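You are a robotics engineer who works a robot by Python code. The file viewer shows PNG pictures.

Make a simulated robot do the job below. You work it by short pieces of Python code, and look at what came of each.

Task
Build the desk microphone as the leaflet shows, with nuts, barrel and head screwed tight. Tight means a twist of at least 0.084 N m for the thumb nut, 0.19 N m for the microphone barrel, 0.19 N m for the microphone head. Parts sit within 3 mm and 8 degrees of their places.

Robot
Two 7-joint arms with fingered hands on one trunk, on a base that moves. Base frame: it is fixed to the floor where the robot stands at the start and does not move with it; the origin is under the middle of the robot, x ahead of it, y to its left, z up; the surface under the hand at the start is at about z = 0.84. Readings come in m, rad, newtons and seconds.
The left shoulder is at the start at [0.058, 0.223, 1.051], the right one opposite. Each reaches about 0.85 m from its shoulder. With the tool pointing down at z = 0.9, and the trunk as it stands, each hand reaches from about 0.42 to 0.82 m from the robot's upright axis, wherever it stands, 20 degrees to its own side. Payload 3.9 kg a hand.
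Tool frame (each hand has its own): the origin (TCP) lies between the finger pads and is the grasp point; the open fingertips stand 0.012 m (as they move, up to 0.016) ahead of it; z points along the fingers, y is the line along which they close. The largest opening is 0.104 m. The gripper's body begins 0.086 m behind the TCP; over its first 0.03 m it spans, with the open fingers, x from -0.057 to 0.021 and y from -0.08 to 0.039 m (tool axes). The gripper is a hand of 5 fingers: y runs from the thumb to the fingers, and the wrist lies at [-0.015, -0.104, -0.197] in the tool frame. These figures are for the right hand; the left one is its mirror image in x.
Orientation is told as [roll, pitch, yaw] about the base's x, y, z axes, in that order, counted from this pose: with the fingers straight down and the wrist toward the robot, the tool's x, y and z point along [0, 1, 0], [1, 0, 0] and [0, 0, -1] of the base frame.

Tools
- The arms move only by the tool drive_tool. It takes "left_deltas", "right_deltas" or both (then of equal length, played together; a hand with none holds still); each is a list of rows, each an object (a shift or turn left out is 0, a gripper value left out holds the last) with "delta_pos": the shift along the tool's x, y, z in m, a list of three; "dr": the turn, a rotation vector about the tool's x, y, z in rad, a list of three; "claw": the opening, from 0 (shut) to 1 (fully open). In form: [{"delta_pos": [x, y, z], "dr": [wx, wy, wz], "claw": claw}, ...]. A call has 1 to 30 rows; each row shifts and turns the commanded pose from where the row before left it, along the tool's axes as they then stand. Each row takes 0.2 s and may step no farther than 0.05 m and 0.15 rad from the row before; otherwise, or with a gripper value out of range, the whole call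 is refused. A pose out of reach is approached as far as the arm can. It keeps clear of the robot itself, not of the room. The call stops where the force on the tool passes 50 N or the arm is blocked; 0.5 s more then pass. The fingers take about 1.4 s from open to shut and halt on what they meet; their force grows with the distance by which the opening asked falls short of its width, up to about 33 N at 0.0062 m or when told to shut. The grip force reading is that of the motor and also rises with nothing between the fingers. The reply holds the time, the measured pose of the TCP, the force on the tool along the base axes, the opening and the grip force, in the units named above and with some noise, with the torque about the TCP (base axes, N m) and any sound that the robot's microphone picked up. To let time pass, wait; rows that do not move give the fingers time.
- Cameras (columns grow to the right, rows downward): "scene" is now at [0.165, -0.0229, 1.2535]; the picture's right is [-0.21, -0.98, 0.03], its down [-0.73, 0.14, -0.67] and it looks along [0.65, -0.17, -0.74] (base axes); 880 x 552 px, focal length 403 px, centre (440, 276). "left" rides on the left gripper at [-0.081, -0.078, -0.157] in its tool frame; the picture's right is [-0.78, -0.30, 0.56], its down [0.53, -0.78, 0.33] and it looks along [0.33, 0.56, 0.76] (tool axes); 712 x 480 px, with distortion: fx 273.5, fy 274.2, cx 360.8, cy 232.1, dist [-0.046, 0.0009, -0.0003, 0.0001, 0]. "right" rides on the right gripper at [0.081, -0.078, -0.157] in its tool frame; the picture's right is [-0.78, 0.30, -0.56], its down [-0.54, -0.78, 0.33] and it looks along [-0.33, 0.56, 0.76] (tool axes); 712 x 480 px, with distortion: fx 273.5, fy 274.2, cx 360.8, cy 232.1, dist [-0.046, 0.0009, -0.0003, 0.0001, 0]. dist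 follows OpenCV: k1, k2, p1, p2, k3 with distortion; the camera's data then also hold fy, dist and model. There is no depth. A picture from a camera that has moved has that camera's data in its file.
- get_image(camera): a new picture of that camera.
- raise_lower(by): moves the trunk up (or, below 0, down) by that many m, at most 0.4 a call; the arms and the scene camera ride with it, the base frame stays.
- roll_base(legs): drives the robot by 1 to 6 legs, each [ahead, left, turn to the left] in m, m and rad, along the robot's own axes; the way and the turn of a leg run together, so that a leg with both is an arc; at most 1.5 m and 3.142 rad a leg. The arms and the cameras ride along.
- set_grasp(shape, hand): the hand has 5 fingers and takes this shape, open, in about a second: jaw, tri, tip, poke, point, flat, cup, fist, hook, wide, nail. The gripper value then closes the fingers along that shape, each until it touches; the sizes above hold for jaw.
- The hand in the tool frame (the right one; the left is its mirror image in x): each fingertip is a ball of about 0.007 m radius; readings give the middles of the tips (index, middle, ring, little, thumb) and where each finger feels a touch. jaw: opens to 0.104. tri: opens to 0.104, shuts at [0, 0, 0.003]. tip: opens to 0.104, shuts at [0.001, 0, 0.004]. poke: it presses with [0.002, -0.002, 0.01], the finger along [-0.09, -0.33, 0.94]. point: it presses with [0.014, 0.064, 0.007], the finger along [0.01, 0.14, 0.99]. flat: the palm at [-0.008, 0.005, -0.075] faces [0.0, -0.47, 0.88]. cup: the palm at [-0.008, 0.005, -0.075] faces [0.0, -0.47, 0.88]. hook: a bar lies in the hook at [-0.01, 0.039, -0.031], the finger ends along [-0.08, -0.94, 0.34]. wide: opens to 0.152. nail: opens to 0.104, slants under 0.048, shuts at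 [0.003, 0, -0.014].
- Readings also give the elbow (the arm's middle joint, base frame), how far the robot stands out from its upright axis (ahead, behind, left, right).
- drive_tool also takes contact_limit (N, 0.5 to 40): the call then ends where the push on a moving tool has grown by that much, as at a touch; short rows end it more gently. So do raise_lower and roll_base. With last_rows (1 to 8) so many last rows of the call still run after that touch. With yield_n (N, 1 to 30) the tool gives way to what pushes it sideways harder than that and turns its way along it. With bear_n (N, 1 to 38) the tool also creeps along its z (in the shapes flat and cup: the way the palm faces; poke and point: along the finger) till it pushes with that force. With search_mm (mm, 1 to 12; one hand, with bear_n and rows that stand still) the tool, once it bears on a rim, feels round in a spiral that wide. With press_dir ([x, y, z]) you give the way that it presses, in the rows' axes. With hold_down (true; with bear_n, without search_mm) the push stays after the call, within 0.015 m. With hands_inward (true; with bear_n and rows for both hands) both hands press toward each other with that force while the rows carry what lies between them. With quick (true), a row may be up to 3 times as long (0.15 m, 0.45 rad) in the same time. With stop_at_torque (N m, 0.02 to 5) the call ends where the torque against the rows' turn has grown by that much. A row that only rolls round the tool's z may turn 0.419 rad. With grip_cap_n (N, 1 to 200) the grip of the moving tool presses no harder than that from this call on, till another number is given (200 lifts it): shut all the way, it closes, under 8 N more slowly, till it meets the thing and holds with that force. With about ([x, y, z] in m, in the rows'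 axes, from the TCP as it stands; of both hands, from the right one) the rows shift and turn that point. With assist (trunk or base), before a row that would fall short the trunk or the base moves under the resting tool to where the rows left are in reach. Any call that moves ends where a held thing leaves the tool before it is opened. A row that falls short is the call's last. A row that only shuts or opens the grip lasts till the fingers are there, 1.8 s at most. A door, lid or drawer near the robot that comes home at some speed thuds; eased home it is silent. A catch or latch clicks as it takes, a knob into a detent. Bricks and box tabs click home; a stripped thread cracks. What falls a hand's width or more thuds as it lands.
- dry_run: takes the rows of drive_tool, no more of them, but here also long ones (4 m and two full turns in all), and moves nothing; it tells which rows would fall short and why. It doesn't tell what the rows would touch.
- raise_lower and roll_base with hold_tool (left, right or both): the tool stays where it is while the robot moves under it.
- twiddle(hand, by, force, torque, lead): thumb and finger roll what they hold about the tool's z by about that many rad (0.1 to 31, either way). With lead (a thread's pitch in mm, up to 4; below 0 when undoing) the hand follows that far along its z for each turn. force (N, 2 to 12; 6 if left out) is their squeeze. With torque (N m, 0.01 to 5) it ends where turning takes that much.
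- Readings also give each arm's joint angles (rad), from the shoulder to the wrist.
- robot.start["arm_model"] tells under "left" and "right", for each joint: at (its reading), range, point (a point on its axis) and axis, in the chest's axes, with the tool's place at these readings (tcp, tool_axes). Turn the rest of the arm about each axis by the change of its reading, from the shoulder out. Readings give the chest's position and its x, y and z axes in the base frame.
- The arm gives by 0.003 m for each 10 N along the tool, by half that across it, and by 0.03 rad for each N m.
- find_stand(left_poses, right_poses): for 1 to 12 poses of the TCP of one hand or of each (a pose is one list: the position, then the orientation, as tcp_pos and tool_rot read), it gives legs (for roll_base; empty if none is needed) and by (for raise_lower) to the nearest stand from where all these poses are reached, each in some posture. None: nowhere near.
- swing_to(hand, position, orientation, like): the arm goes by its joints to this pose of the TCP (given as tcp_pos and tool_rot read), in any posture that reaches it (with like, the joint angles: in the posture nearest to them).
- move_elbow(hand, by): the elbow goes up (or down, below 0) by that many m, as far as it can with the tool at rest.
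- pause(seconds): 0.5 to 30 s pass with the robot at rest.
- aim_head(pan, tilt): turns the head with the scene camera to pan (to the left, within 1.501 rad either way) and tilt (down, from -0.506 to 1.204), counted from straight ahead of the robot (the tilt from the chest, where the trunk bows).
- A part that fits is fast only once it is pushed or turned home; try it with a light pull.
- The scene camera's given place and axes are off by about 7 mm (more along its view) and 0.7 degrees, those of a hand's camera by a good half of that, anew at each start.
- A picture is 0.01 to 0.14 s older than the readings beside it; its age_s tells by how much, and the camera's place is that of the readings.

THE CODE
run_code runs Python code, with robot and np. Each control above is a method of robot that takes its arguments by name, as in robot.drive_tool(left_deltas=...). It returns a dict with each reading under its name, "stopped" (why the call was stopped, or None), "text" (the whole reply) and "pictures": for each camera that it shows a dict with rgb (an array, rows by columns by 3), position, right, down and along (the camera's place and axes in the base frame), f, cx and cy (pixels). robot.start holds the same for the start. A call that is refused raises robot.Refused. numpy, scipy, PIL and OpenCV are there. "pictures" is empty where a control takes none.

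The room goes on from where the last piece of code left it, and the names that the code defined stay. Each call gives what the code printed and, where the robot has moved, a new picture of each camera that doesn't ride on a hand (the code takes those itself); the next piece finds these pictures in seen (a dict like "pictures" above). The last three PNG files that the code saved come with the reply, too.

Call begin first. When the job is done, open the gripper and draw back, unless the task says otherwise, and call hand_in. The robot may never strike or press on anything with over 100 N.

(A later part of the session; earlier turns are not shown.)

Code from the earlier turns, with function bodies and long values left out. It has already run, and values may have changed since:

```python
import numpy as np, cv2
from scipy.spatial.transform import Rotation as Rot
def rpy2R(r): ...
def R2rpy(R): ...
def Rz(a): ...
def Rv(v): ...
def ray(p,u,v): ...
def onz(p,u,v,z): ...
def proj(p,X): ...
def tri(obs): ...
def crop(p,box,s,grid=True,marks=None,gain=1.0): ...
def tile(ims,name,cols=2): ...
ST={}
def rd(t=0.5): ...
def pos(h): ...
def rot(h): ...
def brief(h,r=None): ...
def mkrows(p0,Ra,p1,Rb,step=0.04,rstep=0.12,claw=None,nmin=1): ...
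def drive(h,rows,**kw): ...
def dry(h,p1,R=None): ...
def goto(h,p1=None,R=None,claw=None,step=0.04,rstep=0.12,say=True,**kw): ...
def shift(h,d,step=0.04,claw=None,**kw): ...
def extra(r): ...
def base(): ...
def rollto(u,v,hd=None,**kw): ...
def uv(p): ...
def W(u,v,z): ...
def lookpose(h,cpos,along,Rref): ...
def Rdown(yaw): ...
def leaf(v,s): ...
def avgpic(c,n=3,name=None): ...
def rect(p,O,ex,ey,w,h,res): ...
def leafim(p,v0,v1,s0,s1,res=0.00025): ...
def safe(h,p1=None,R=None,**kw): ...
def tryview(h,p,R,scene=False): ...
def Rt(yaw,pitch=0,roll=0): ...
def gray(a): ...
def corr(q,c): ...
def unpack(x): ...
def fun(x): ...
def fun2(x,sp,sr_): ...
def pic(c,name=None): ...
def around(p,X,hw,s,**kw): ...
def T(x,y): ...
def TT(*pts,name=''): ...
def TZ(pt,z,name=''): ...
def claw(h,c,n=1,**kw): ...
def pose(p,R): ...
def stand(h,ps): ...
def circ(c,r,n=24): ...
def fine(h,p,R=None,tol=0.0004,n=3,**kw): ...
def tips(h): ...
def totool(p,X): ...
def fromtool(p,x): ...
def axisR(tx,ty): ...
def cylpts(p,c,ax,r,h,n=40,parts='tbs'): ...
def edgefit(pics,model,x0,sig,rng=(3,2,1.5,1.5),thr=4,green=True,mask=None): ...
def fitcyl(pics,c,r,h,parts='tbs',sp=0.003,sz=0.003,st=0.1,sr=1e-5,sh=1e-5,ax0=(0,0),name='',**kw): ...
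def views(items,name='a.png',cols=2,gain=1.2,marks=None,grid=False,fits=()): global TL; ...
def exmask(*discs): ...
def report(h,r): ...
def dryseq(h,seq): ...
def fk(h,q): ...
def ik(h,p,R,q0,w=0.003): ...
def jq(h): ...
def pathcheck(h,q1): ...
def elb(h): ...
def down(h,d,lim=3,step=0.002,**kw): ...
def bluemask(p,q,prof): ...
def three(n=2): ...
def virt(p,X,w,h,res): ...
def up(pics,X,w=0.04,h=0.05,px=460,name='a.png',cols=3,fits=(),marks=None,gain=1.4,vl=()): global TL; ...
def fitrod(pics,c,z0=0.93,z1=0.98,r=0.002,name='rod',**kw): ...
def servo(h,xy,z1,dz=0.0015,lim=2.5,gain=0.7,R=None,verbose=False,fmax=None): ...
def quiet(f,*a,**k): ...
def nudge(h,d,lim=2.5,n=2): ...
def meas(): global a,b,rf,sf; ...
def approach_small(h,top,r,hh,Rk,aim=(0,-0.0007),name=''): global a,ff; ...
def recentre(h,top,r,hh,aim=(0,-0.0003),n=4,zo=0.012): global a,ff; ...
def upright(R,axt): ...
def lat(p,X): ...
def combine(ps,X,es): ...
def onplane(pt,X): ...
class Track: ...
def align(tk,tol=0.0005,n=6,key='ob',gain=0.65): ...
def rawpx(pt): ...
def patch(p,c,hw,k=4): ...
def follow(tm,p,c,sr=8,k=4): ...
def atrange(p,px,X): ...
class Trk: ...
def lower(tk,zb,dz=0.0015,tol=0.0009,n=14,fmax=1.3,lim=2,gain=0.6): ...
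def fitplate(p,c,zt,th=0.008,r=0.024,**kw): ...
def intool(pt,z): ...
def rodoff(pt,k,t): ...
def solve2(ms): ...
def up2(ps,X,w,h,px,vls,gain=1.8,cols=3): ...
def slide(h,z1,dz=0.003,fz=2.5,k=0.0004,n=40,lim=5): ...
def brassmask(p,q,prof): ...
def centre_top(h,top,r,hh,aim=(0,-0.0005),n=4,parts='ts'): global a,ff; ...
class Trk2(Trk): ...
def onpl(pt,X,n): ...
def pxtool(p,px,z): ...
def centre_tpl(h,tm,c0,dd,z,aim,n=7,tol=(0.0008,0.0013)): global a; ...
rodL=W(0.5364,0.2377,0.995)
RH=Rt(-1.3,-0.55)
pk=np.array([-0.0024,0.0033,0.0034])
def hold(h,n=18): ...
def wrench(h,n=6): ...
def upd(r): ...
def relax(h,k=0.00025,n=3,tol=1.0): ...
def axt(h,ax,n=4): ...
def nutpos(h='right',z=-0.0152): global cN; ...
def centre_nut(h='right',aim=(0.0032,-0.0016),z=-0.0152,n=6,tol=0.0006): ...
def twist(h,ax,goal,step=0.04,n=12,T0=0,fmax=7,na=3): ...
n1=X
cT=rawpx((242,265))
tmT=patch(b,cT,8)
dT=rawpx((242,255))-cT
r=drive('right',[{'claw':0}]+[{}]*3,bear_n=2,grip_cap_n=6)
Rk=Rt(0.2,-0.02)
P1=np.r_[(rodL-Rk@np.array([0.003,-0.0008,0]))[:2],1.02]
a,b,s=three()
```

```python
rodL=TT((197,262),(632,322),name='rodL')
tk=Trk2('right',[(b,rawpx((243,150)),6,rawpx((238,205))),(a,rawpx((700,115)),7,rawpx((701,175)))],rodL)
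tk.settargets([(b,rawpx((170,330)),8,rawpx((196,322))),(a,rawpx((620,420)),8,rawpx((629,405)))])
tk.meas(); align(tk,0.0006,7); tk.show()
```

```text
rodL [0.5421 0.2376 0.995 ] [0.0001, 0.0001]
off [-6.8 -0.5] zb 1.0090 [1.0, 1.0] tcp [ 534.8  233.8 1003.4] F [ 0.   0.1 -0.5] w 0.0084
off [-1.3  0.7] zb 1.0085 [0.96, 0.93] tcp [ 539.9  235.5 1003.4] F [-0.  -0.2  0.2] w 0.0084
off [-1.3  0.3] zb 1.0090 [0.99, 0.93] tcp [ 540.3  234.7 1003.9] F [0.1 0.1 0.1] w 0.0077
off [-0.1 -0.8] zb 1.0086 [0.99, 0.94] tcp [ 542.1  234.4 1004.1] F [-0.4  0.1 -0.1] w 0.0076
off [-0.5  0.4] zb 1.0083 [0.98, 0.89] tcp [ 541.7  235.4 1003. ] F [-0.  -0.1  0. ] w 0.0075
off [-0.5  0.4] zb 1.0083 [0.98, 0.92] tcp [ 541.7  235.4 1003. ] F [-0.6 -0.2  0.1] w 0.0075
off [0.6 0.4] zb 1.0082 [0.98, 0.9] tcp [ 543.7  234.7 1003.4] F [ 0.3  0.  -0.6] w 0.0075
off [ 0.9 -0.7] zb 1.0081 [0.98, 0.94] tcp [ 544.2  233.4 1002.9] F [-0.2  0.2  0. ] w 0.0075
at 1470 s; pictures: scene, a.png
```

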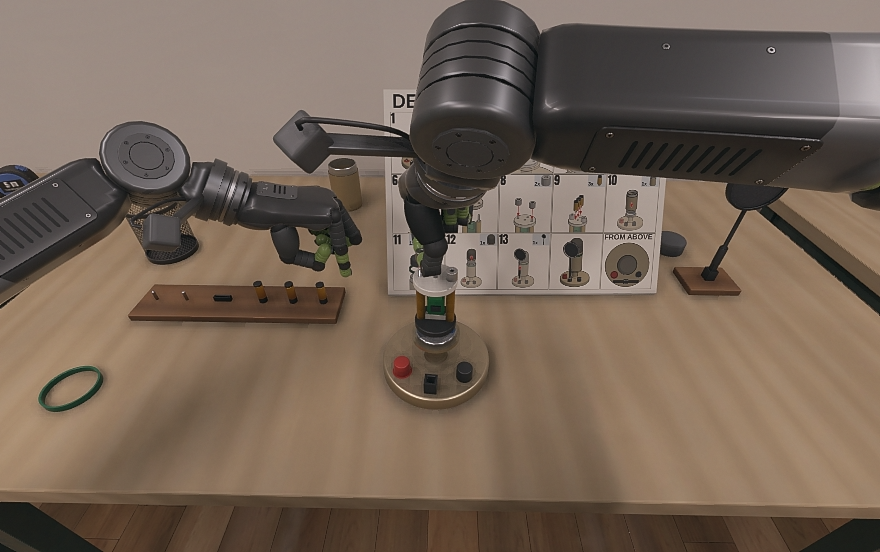

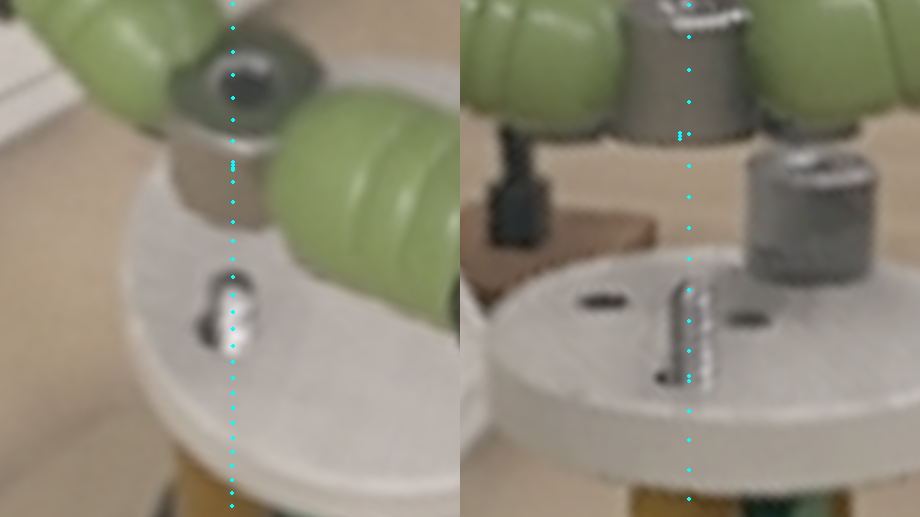

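```python
b,a=tk.P
cams=[(b,rawpx((246,110)),6,rawpx((243,180))),(a,rawpx((688,75)),7,rawpx((685,135)))]
tg=[(b,rawpx((195,355)),8,rawpx((232,345))),(a,rawpx((680,400)),8,rawpx((689,380)))]
tk=Trk2('right',cams,rodL); tk.settargets(tg); tk.meas()
lower(tk,0.9975,dz=0.002,tol=0.0012,n=12,fmax=1.2); align(tk,0.0006,4); tk.show()
```

```text
off [ 0.8 -1.6] zb 1.0082 [1.0, 1.0] tcp [ 544.2  233.4 1002.9] F [-0.2  0.2  0. ] w 0.0075
off [-0.  -0.6] zb 1.0086 [1.0, 0.96] tcp [ 541.9  234.8 1003.5] F [ 0.5  0.3 -0.5] w 0.0075
off [ 0.2 -0.8] zb 1.0062 [1.0, 0.96] tcp [ 544.1  234.9 1000.7] F [ 0.4 -0.1  0.2] w 0.0075
off [0.2 0.6] zb 1.0047 [1.0, 0.98] tcp [542.2 236.4 999.6] F [ 0.4  0.2 -0.2] w 0.0075
off [ 0.1 -0.4] zb 1.0020 [1.0, 0.97] tcp [543.1 236.1 997. ] F [-0.3 -0.1 -0.2] w 0.0075
off [0.8 0.8] zb 0.9994 [0.96, 0.96] tcp [543.8 235.8 994.8] F [-0.1 -0.   0.2] w 0.0074
  target match 0.8
off [-0.  -0.3] zb 0.9983 [0.96, 0.93] tcp [542.8 235.3 993.1] F [-0.2  0.1  0.1] w 0.0074
  target match 0.69
  target match 0.76
off [-0.1 -0.1] zb 0.9959 [0.96, 0.94] tcp [542.2 234.6 991.7] F [0.  0.  0.1] w 0.0074
end None
at 1479 s; pictures: scene, a.png
```

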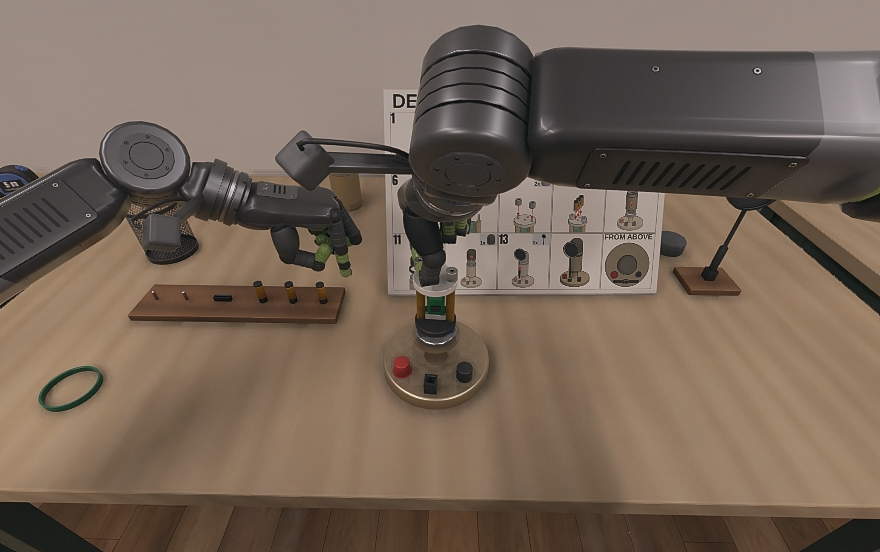

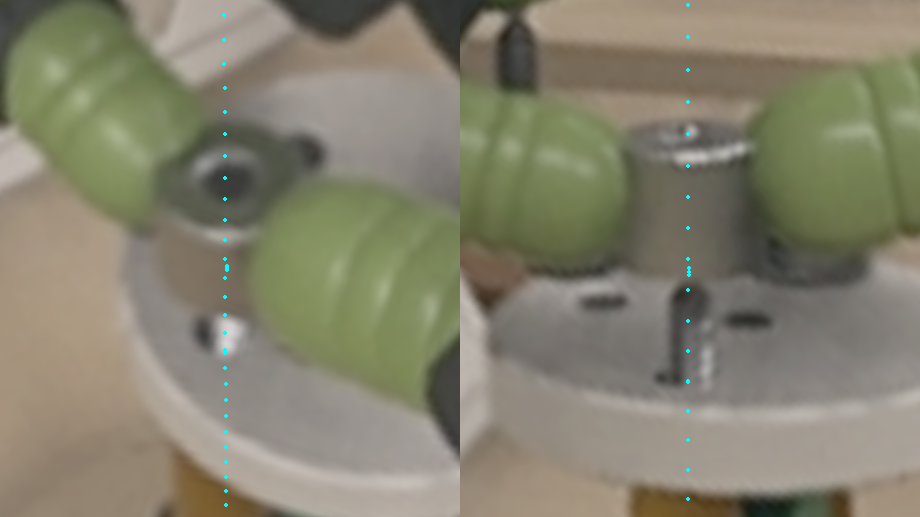

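```python
for i in range(9):
    st=nudge('right',[0,0,-0.0012],lim=1.5); tk.meas()
    if st or ST['right_mean force'][2]>0.9: print(st); break
tk.show()
```

```text
target match 0.6
  target match 0.72
off [-0.1 -0.1] zb 0.9947 [0.96, 0.92] tcp [542.3 234.4 990.3] F [ 0.2 -0.2 -0.2] w 0.0074
  target match 0.39
  target match 0.67
off [-0.9 -0.2] zb 0.9926 [0.98, 0.88] tcp [541.6 235.4 990.3] F [-0.  -0.3 -0.1] w 0.0074
  target match 0.24
  target match 0.62
off [-0.9  1. ] zb 0.9915 [0.97, 0.91] tcp [541.7 234.5 987.5] F [ 0.5  0.4 -0.1] w 0.0074
  target match 0.23
  target match 0.55
off [-1.   3.5] zb 0.9904 [0.95, 0.86] tcp [541.2 236.3 987.6] F [ 1.8 -0.6 -0.1] w 0.0074
  target match 0.23
  target match 0.55
off [-1.4  3.5] zb 0.9904 [0.94, 0.87] tcp [541.2 236.2 987.5] F [ 0.7  0.  -0.1] w 0.0074
stopped in row 2 (right hand): the force on the tool changed by as much as was asked; the commanded pose now lies on the row's line, as far along as the tool got
at 1486 s; pictures: scene, a.png
```

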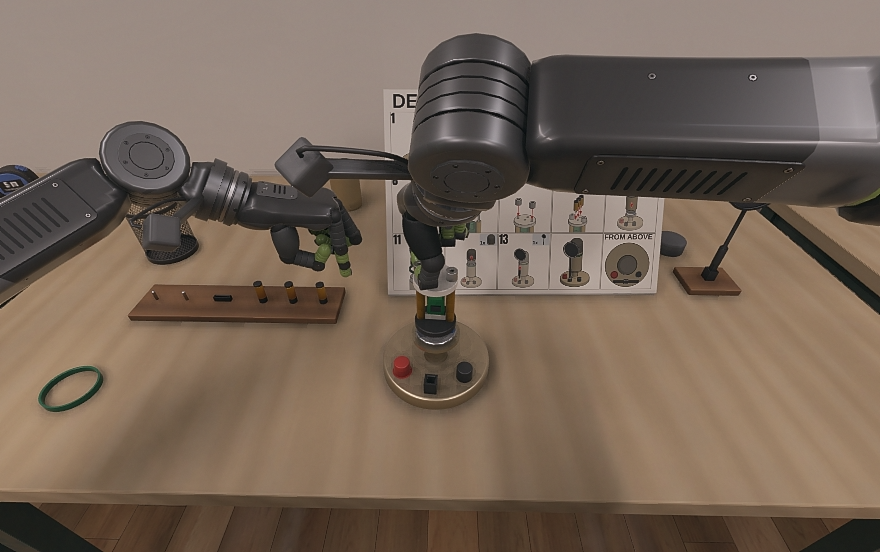

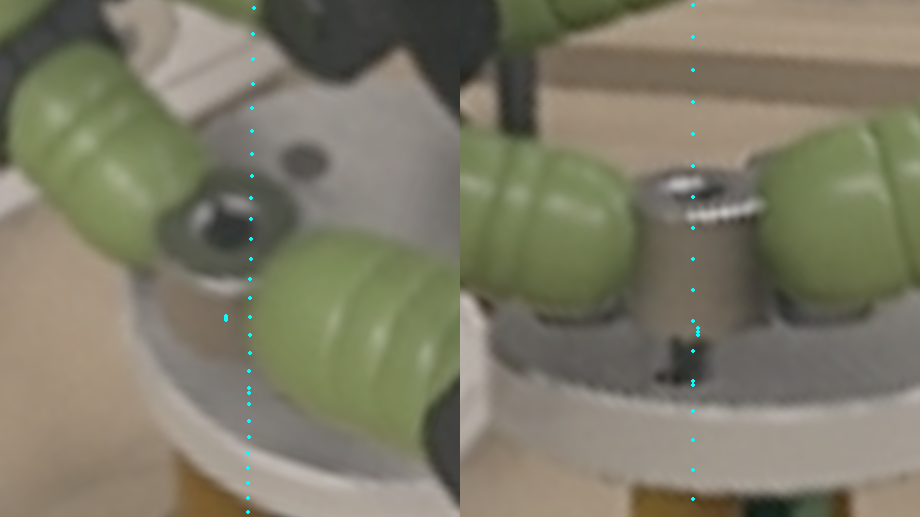

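```python
nudge('right',W(0.0007,0,0),lim=3)
r=drive('right',[{}]*10,bear_n=1.5); report('right',r)
a,b,s=three(); up([b,a,s],rodL*[1,1,0]+[0,0,0.992],0.042,0.05,460)
```

```text
None []
at [0.5421 0.2365 0.9835] rpy [ 0.    -0.019 -0.217] F [ 0.4 -0.1  2.6] w 0.0074 g 6.1
at 1490 s; pictures: scene, a.png
```

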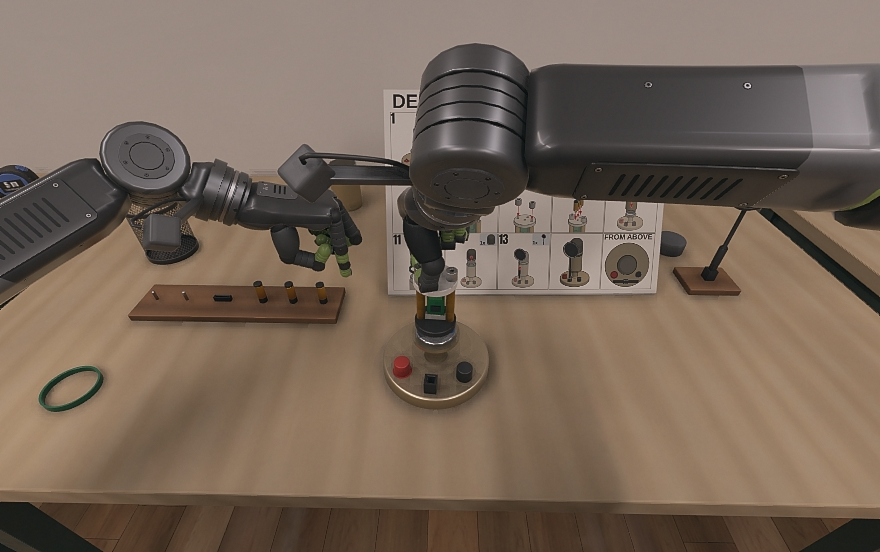

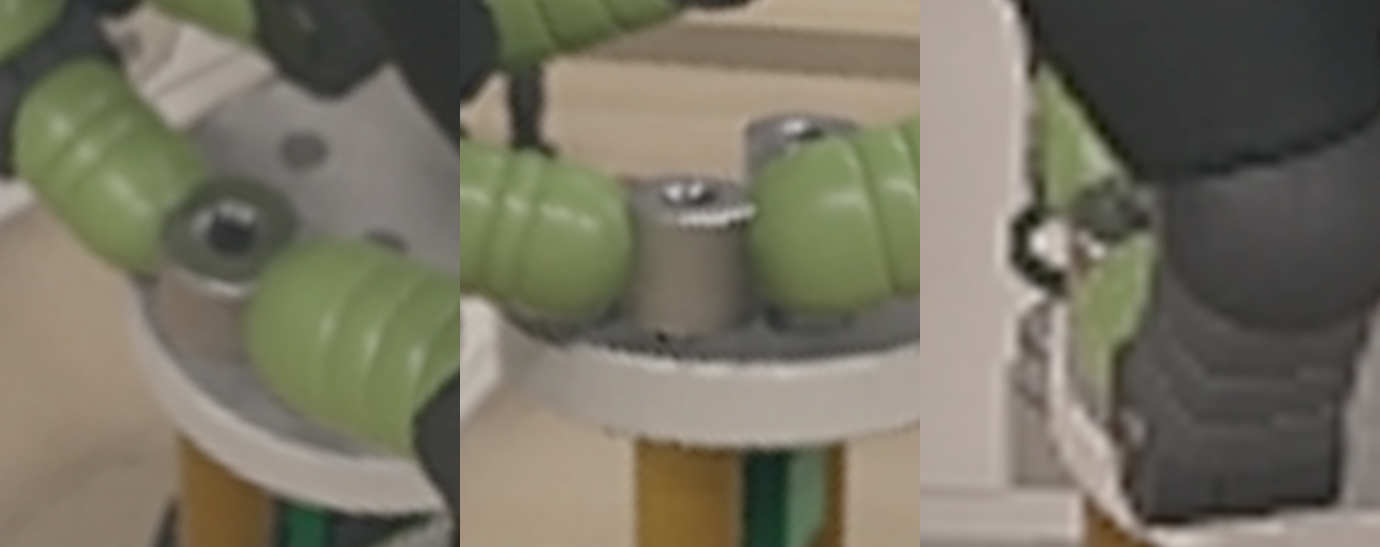

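```python
r=upd(robot.twiddle(hand='right',by=3.2,force=6,torque=0.05,lead=0.7)); report('right',r)
a1=avgpic('left',2)
if not r['stopped']:
    nudge('right',[0,0,0.0012],lim=3); print(uv(pos('right')))
    r=upd(robot.twiddle(hand='right',by=10,force=6,torque=0.04,lead=0.7)); report('right',r)
a,b,s=three(); up([b,a1,a],rodL*[1,1,0]+[0,0,0.992],0.042,0.05,460)
```

```text
None ['fingers rolled: 3.176', 'strokes: 6']
at [0.5413 0.2364 0.9812] rpy [-0.002 -0.017 -0.217] F [-0.2 -0.  -0.2] w 0.0184 g 0.1
[0.5431 0.2363 0.9832]
None ['fingers rolled: 9.966', 'strokes: 16']
at [0.5415 0.2368 0.9827] rpy [-0.002 -0.017 -0.217] F [ 0.4 -0.2  0.2] w 0.0179 g 0.1
at 1540 s; pictures: scene, a.png
```

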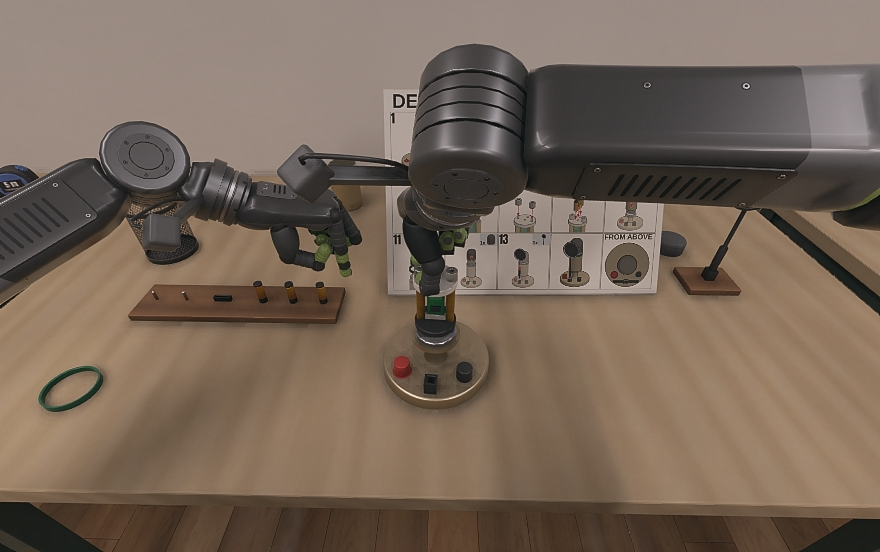

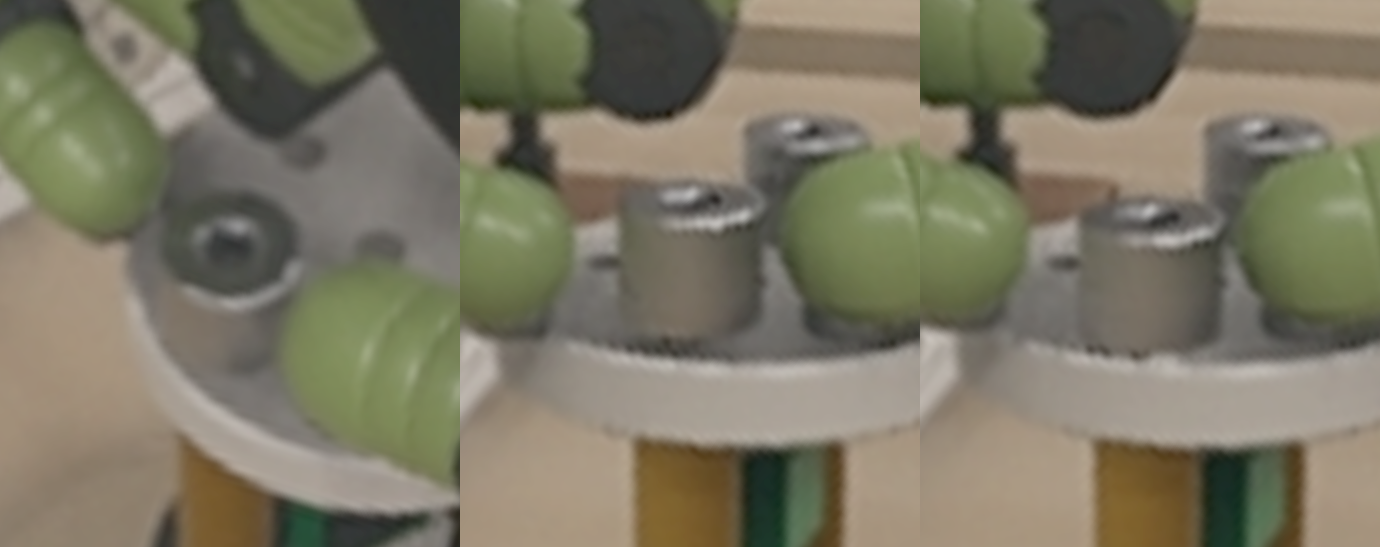

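```python
ctr=W(0.540,0.2207,0.9939)
def holdbase(n=18,du=0.016,dv=0.046,R=None,via=True):
    R=RH if R is None else R
    HP=ctr*[1,1,0]+W(du,dv,0.8595+0.007)-R@pk
    if via: safe('left',HP+W(0.005,0.04,0.05),R,say=False)
    r=goto('left',HP+[0,0,0.012],R,step=0.015,contact_limit=4,say=False)
    if not r['stopped']: hold('left',n)
holdbase(20)
print(ST['right_mean force'],uv(pos('right')))
a,b,s=three(); up([b,a,s],rodL*[1,1,0]+[0,0,0.992],0.05,0.05,460)
```

```text
L t=1541 p [0.637  0.0565 0.9207] rpy [ 0.004 -0.551 -1.72 ] F [0.7, -0.7, 0.1] T [0.03, 0.04, -0.01] w 0.0001 g 0.2 | stop: None
  off by 0.0044 m 0.004 rad
down: [0.5599 0.2719 0.8683] F [0.3 0.  1.6] w 0.0001 stop: stopped in row 7 (left hand): the force on the tool changed  []
touch [0.5599 0.2719 0.8683]
None ['left_still pressing with: 20']
at [0.5602 0.2732 0.8658] rpy [ 0.003 -0.563 -1.72 ] F [-1.6  1.4 19.3] w 0.0001 g 0.1
[0.01, -0.16, -0.13] [0.5427 0.2369 0.9827]
at 1549 s; pictures: scene, a.png
```

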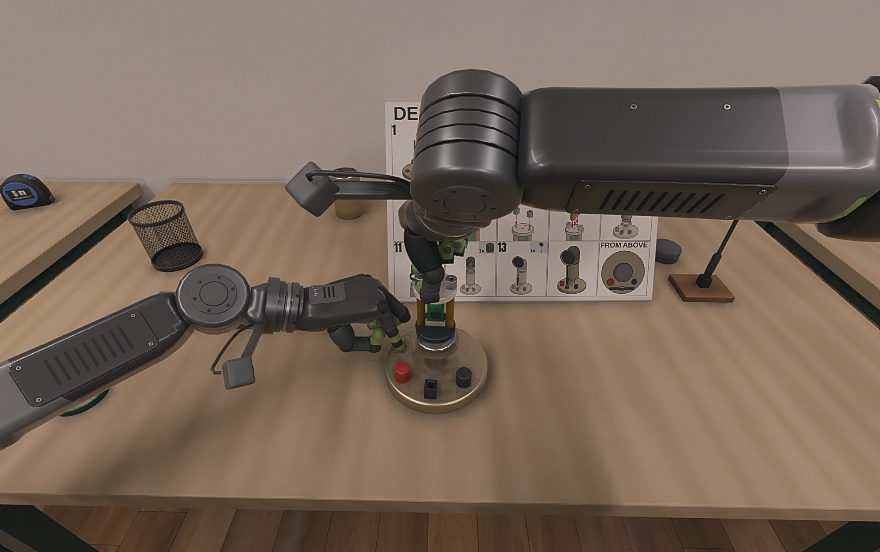

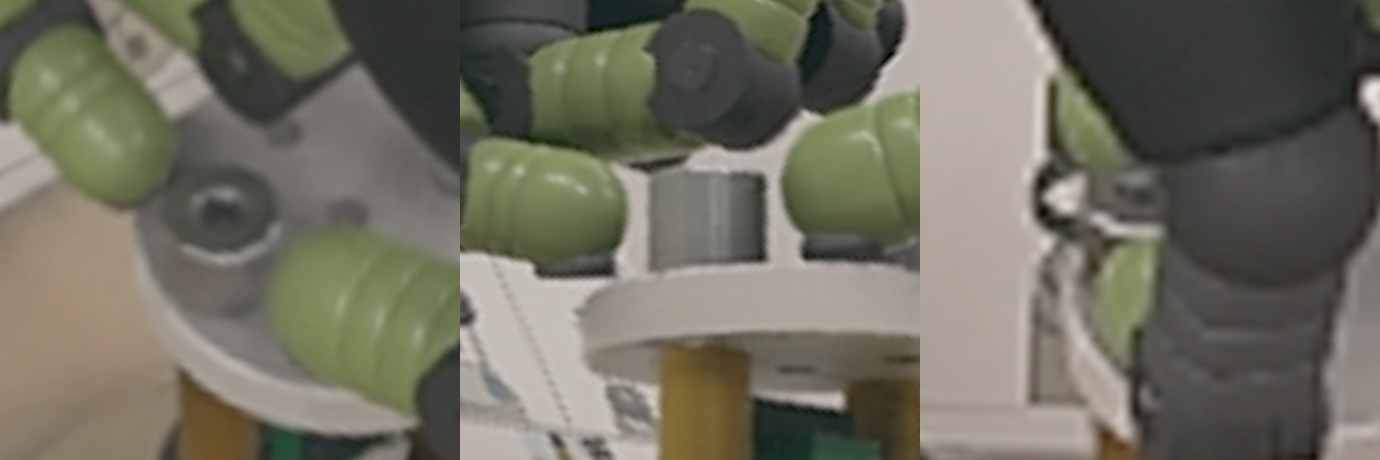

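```python
r=upd(robot.twiddle(hand='right',by=11,force=6,torque=0.04,lead=0.7)); report('right',r)
a,b,s=three(); up([b,a,s],rodL*[1,1,0]+[0,0,0.992],0.05,0.05,460)
```

```text
the twist at the wrist rose to the torque asked for ['left_still pressing with: 20', 'fingers rolled: 5.986', 'strokes: 10']
at [0.5417 0.2382 0.9813] rpy [ 0.014 -0.022 -0.718] F [-0.7  0.4  1.2] w 0.0156 g 0.1
at 1585 s; pictures: scene, a.png
```

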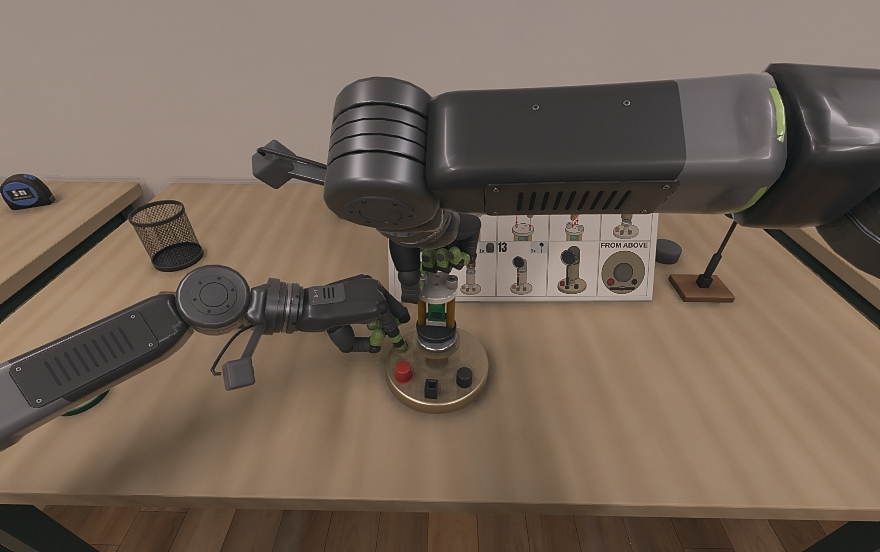

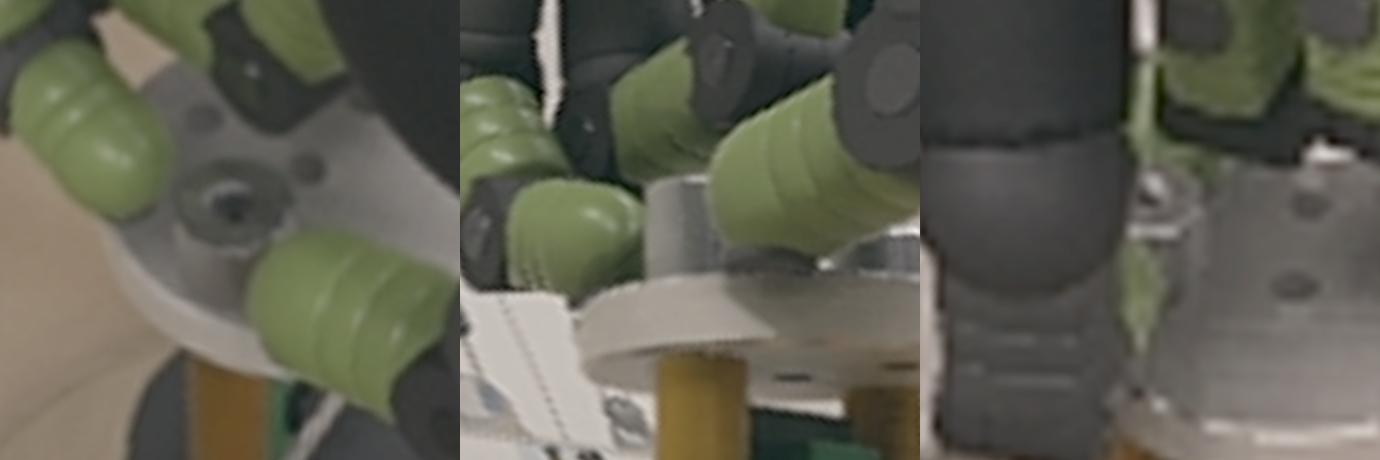

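```python
def unwind(h,R,ax,dz=0.003,op=0.23):
    claw(h,op); nudge(h,np.array([0,0,dz]),lim=5)
    rv=Rot.from_matrix(rot(h).T@R).as_rotvec(); n=int(np.ceil(np.linalg.norm(rv)/0.1))
    r=drive(h,[{'dr':[float(x) for x in rv/n]}]*n,about=[float(x) for x in ax],contact_limit=3); print(r['stopped']); brief(h)
unwind('right',Rt(0.6,-0.02),[0.003,-0.0015,-0.012])
fine('right',np.r_[pos('right')[:2],0.9835],rot('right'))
a,b,s=three(); up([b,a,s],rodL*[1,1,0]+[0,0,0.992],0.05,0.05,460)
```

```text
None
R t=1590 p [ 0.5956 -0.0033  0.9839] rpy [ 0.002 -0.024  0.181] F [-0.4, -0.2, 0.1] T [0.04, 0.01, 0.0] w 0.0238 g 0.0 | stop: None
R t=1593 p [ 0.5954 -0.0036  0.983 ] rpy [-0.006 -0.019  0.186] F [0.5, 0.1, -0.4] T [-0.02, 0.0, -0.02] w 0.0238 g 0.0 | stop: None
at 1593 s; pictures: scene, a.png
```

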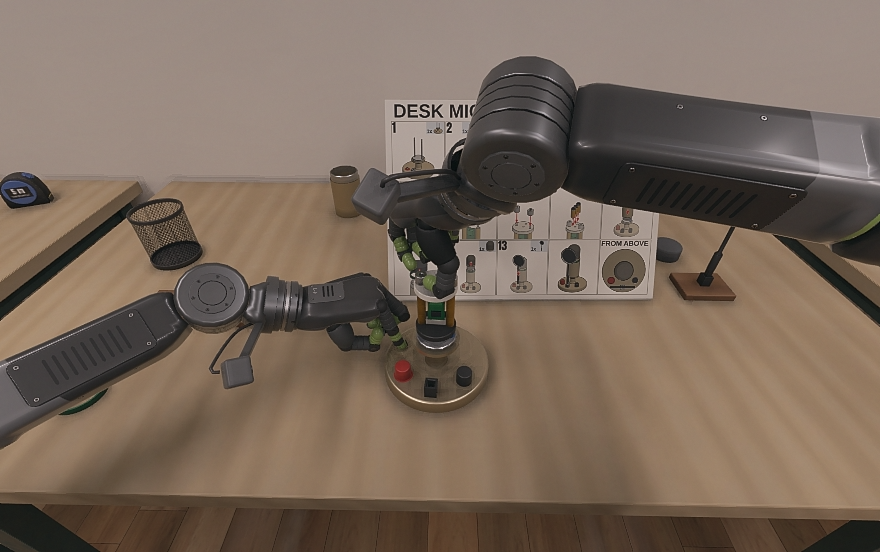

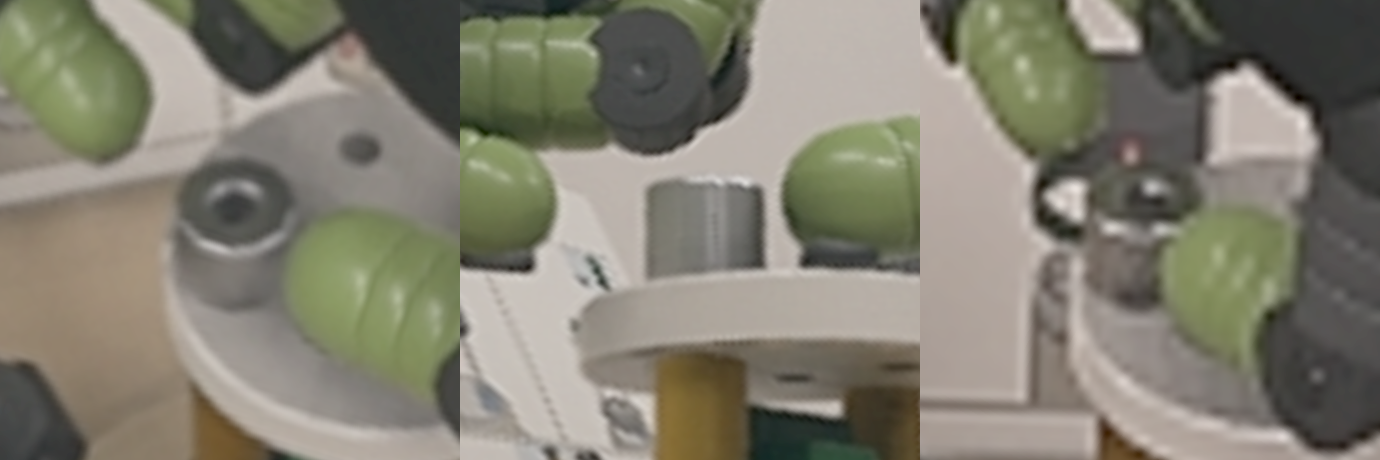

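```python
X=TT((236,205),(706,183)); print(totool(b,X),intool((236,205),-0.014))
cN=rawpx((232,215)); tmN=patch(b,cN,6); dN=rawpx((236,205))-cN
nudge('right',[0,0,-0.001],lim=2)
centre_nut(z=-0.0148,aim=(0.0032,-0.0016),tol=0.0008)
F0,T0,sd=wrench('right',10); print('free',F0.round(2),T0.round(3),sd.round(3))
claw('right',0,grip_cap_n=6); rd(1); brief('right'); print(ST['right_mean force'],ST['right_fingertips'][::4],ST['right_touch'])
a,b,s=three(); up([b,a,s],rodL*[1,1,0]+[0,0,0.992],0.05,0.05,460)
```

```text
[0.5409 0.237  0.9974] [0.0004, 0.0004]
[ 0.0014 -0.0044 -0.0145] [ 0.0011 -0.0038 -0.014 ]
[-2.7 -1.7] 0.99 [ 0.5959 -0.0029  0.9816]
[-1.7  0.8] 0.97 [ 0.5944 -0.0048  0.9815]
[-0.8  0.5] 0.98 [ 0.5956 -0.0062  0.9818]
[ 2.1 -1.2] 0.98 [ 0.5964 -0.0064  0.984 ]
[2.5 0.5] 0.98 [ 0.5951 -0.0064  0.9833]
[-0.2 -0.4] 0.98 [ 0.5945 -0.0037  0.9822]
free [ 0.04 -0.03  0.  ] [-0.004  0.001  0.   ] [0.02  0.009 0.017]
R t=1608 p [ 0.5953 -0.0043  0.9845] rpy [-0.006 -0.021  0.186] F [-1.8, 0.8, 2.4] T [0.02, 0.0, 0.04] w 0.0054 g 6.1 | stop: None
[-0.99, 0.1, 1.06] [[0.0036, 0.0082, -0.0125], [0.0035, -0.0144, -0.0149]] [[0.0028, 0.0029, -0.0111], None, None, None, [0.0029, -0.0086, -0.0141]]
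at 1608 s; pictures: scene, a.png
```

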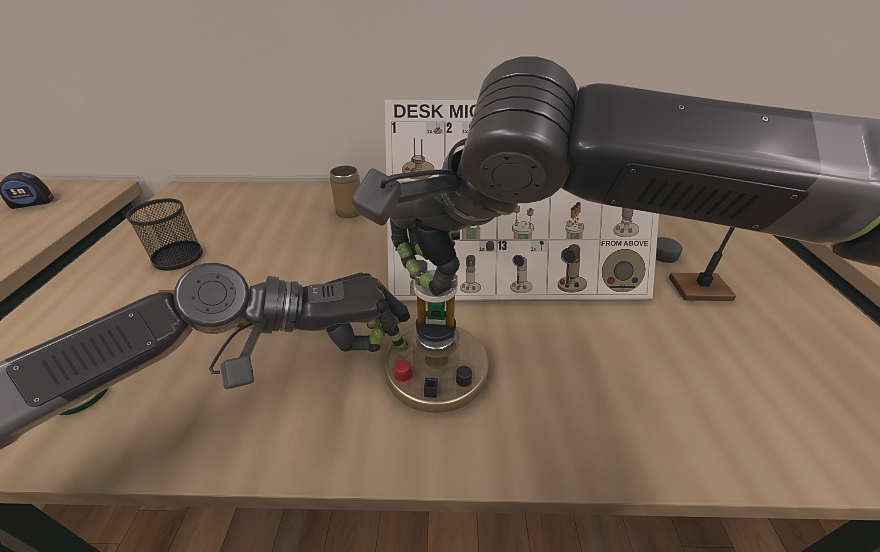

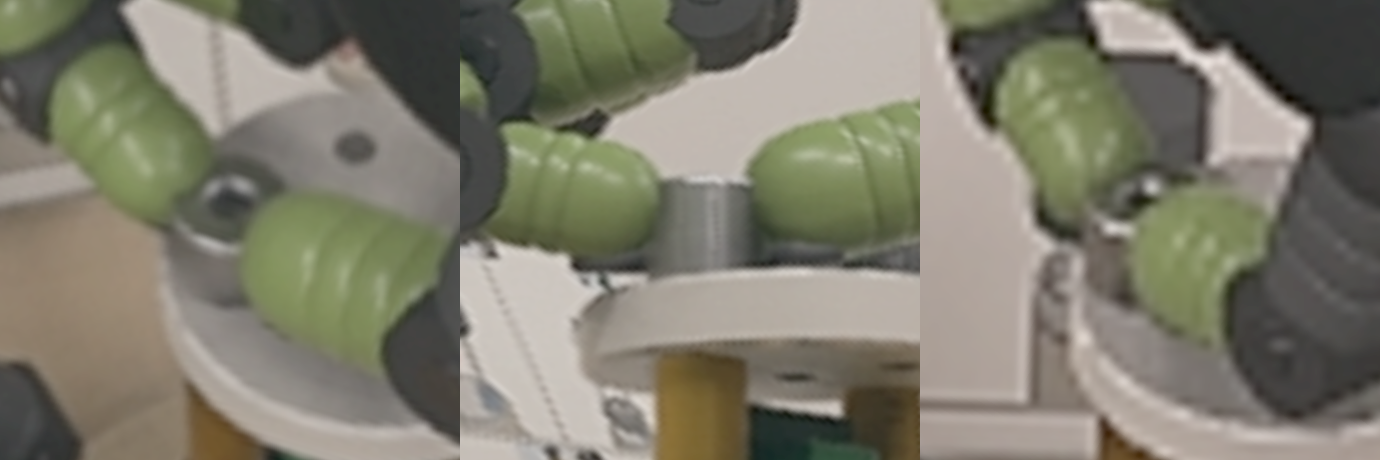

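```python
def twistn(h,ax,goal,step=0.1,n=12,fmax=7,na=4):
    F=np.zeros(3); out=[]
    for i in range(n):
        f=rot(h).T@F; d=[float(np.clip(-0.00012*f[0],-0.0005,0.0005)),float(np.clip(0.0001*f[1],-0.0004,0.0004)),0]
        r=drive(h,[{'dr':[0,0,step/2],'delta_pos':[x/2 for x in d]}]*2,about=[float(x) for x in ax])
        tq,F=axt(h,ax,na); out.append(tq)
        print(i,'yaw %.3f tq %.3f'%(ST[h+'_tool_rot'][2],tq),(rot(h).T@F).round(1),'w',ST[h+'_grip_width'],'g',ST[h+'_finger_force'],'z',pos(h)[2],r['stopped'],[l for l in r['text'].split('\n') if 'heard' in l],[t for t in (ST[h+'_touch'] or []) if t])
        if (len(out)>1 and np.mean(out[-2:])>goal) or tq>goal*1.25 or r['stopped'] or np.linalg.norm(F)>fmax: return tq
drive('right',[{'claw':0}]*6,grip_cap_n=20); rd(1.5); brief('right'); print(ST['right_mean force'],ST['right_fingertips'][::4],ST['right_touch'])
if np.linalg.norm(ST['right_mean force'])<5 and ST['right_finger_force']>15:
    twistn('right',[0.003,-0.003,-0.012],0.13,n=13)
a,b,s=three(); up([b,a,s],rodL*[1,1,0]+[0,0,0.992],0.06,0.06,460)
```

```text
R t=1611 p [ 0.5933 -0.004   0.9839] rpy [-0.006 -0.021  0.184] F [-2.9, -2.2, 1.9] T [0.03, -0.05, 0.0] w 0.0046 g 19.5 | stop: None
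[-1.37, -2.41, 1.42] [[0.0036, 0.0082, -0.0125], [0.0035, -0.0144, -0.0149]] [[0.0021, 0.0036, -0.0089], None, None, None, [0.0014, -0.0088, -0.0115]]
0 yaw 0.086 tq 0.008 [-0.2 -0.6 -1.3] w 0.0046 g 20.3 z 0.9839 None [] [[0.0016, 0.0026, -0.0078], [0.0024, -0.009, -0.0127]]
1 yaw -0.012 tq 0.064 [ 0.  -2.8 -1.5] w 0.0045 g 20.2 z 0.9839 None [] [[0.0023, 0.0031, -0.0078], [0.003, -0.0088, -0.0107]]
2 yaw -0.112 tq 0.091 [-0.9 -2.8 -2.8] w 0.0045 g 20.0 z 0.9838 None [] [[0.0018, 0.0034, -0.0089], [0.0014, -0.0091, -0.011]]
3 yaw -0.212 tq 0.113 [-0.6 -0.9 -3.1] w 0.0045 g 19.7 z 0.9837 None [] [[0.002, 0.0027, -0.0075], [0.0016, -0.0091, -0.0109]]
4 yaw -0.308 tq 0.095 [-0.6 -1.1 -3.2] w 0.0044 g 20.1 z 0.9836 None [] [[0.0017, 0.0028, -0.0082], [0.002, -0.0095, -0.0113]]
5 yaw -0.412 tq 0.105 [-0.5 -0.4 -3. ] w 0.0043 g 19.7 z 0.9836 None [] [[0.0018, 0.0035, -0.0084], [0.002, -0.0091, -0.0126]]
6 yaw -0.510 tq 0.094 [-0.3  2.7 -1.7] w 0.0043 g 19.9 z 0.9833 None [] [[0.0017, 0.0029, -0.0071], [0.0035, -0.0088, -0.0126]]
7 yaw -0.614 tq 0.063 [-1.5  2.7 -2. ] w 0.0044 g 19.9 z 0.9847 None [] [[0.0026, 0.0039, -0.0076], [0.0036, -0.0088, -0.0135]]
8 yaw -0.710 tq 0.094 [-1.4  0.3 -1.3] w 0.0043 g 20.3 z 0.9848 None [] [[0.0024, 0.0036, -0.0076], [0.0041, -0.0089, -0.0121]]
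9 yaw -0.811 tq 0.114 [-1.1  0.2 -2.9] w 0.0043 g 20.0 z 0.983 None [] [[0.0034, 0.0048, -0.0069], [0.0041, -0.0094, -0.0119]]
10 yaw -0.908 tq 0.116 [-2.8 -1.  -1.6] w 0.0043 g 20.0 z 0.9831 None [] [[0.0033, 0.0046, -0.0062], [0.0037, -0.0089, -0.0105]]
11 yaw -1.007 tq 0.123 [-3.2  1.3 -3. ] w 0.0048 g 19.8 z 0.9832 None [] [[0.0016, 0.0029, -0.0081], [0.0042, -0.0083, -0.0116]]
12 yaw -1.107 tq 0.137 [-2.9  1.3 -3.7] w 0.0048 g 20.2 z 0.9832 None [] [[0.0021, 0.004, -0.0075], [0.0035, -0.0092, -0.0124]]
at 1648 s; pictures: scene, a.png
```

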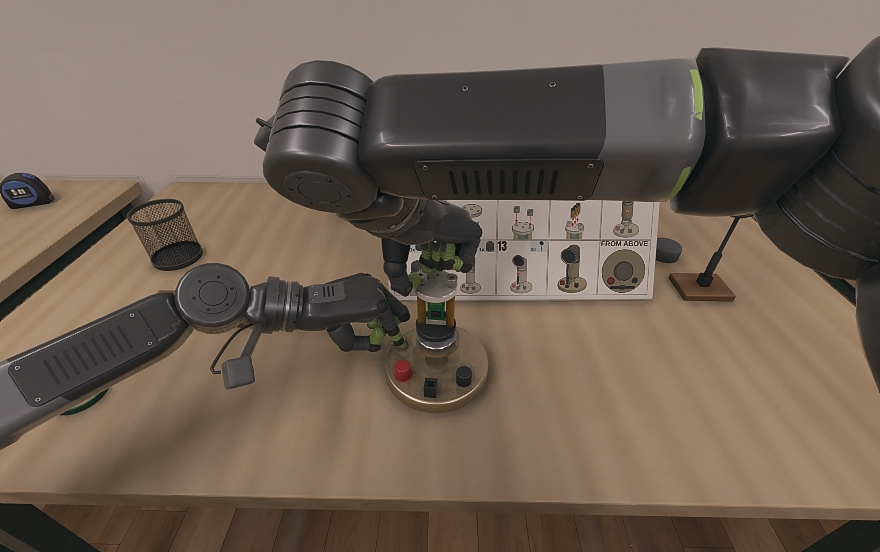

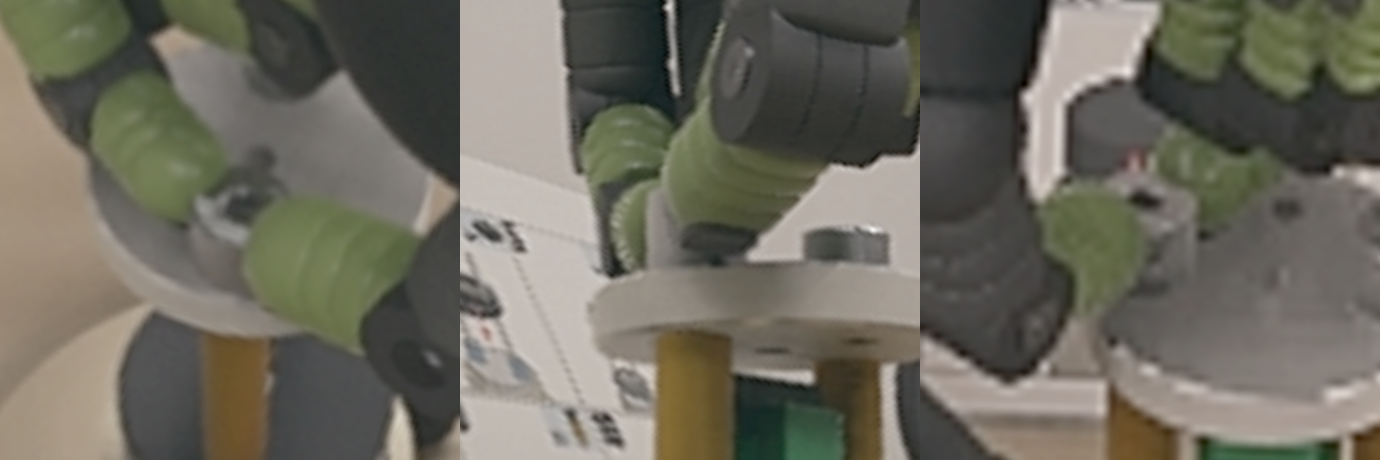

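```python
print(axt('right',[0.003,-0.0025,-0.012],10))
unwind('right',Rt(0.6,-0.02),[0.003,-0.0025,-0.012],dz=0.002)
F0,T0,sd=wrench('right',8); print('free',F0.round(2),T0.round(3),sd.round(3))
fine('right',np.array([0.5945,-0.0042,0.9822]),Rt(0.6,-0.02))
centre_nut(z=-0.0152,aim=(0.003,-0.0016),tol=0.0008)
a,b,s=three(); up([b,a,s],rodL*[1,1,0]+[0,0,0.992],0.05,0.05,460)
```

```text
(np.float64(0.10072693760765597), array([-2.033, -2.358,  3.496]))
None
R t=1660 p [ 0.5953 -0.0028  0.9838] rpy [ 0.003 -0.015  0.18 ] F [0.9, 0.5, -0.1] T [0.01, 0.01, 0.03] w 0.0237 g 0.1 | stop: None
free [-0.   -0.03 -0.  ] [ 0.016  0.005 -0.005] [0.022 0.016 0.012]
R t=1667 p [ 0.5938 -0.0021  0.9816] rpy [-0.006 -0.021  0.19 ] F [-0.6, -0.6, -0.5] T [0.01, -0.02, -0.04] w 0.0236 g 0.0 | stop: None
[-4.1  0. ] 0.99 [ 0.5938 -0.0021  0.9816]
[ 0.2 -1.3] 0.95 [ 0.5948 -0.0052  0.9815]
[-0.1  3.6] 0.98 [ 0.5926 -0.0056  0.9811]
[-1.1  0.2] 0.97 [ 0.5952 -0.005   0.9806]
[ 2.  -0.2] 0.95 [ 0.5951 -0.0072  0.9812]
[-0.4 -0.3] 0.98 [ 0.5951 -0.0052  0.9821]
at 1674 s; pictures: scene, a.png
```

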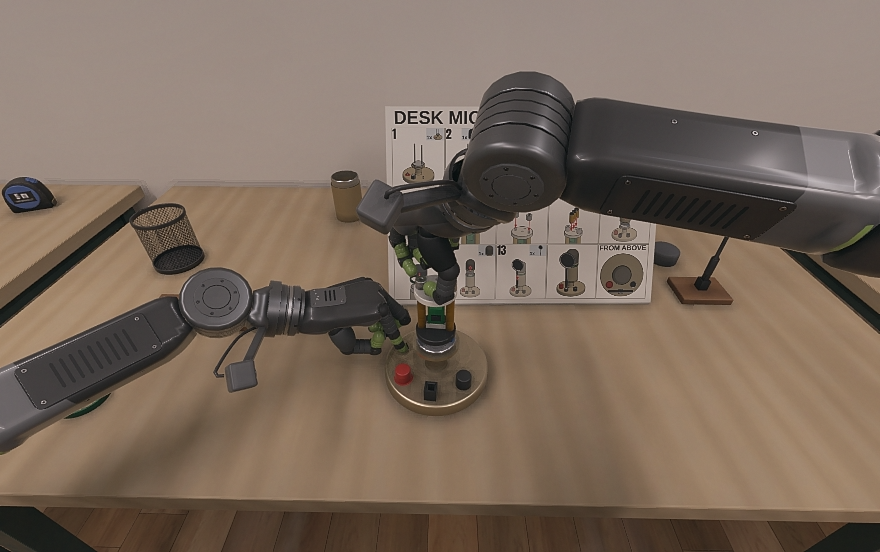

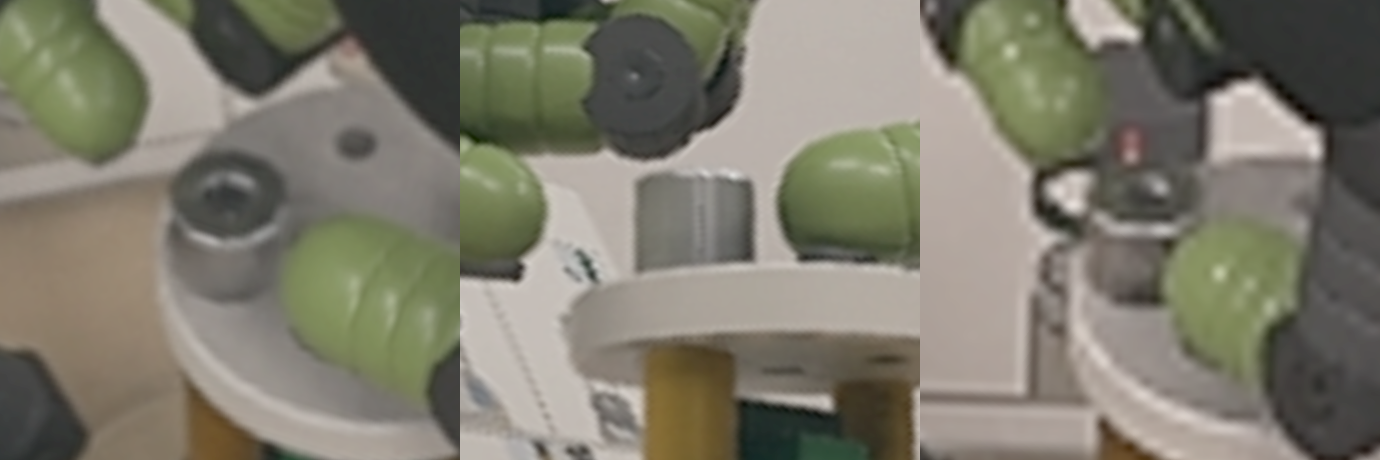

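```python
X=TT((228,195),(695,178)); print(totool(b,X),intool((228,195),-0.0152), nutpos(), ST['right_fingertips'][::4], pos('right'), ST['left_mean force'])
```

```text
[0.5419 0.2376 0.998 ] [0.0004, 0.0004]
[ 0.0029 -0.0026 -0.016 ] [ 0.0024 -0.0017 -0.0152] (array([ 0.0026, -0.0019, -0.0152]), 0.9761487245559692) [[0.0019, 0.0199, -0.0132], [0.004, -0.0199, -0.0146]] [ 0.5951 -0.0052  0.9821] [-0.66, 1.7, 20.03]
at 1674 s; pictures: none, as the robot has not moved
```

```python
r=upd(robot.twiddle(hand='right',by=2.5,force=10,torque=0.125,lead=0.7)); report('right',r)
a,b,s=three(); up([b,a,s],rodL*[1,1,0]+[0,0,0.992],0.06,0.06,460)
```

```text
None ['left_still pressing with: 20', 'fingers rolled: 2.496', 'strokes: 4']
at [0.5414 0.2343 0.9802] rpy [ 0.013 -0.02  -0.618] F [-1.4 -1.2  3.5] w 0.0139 g 0.1
at 1694 s; pictures: scene, a.png
```

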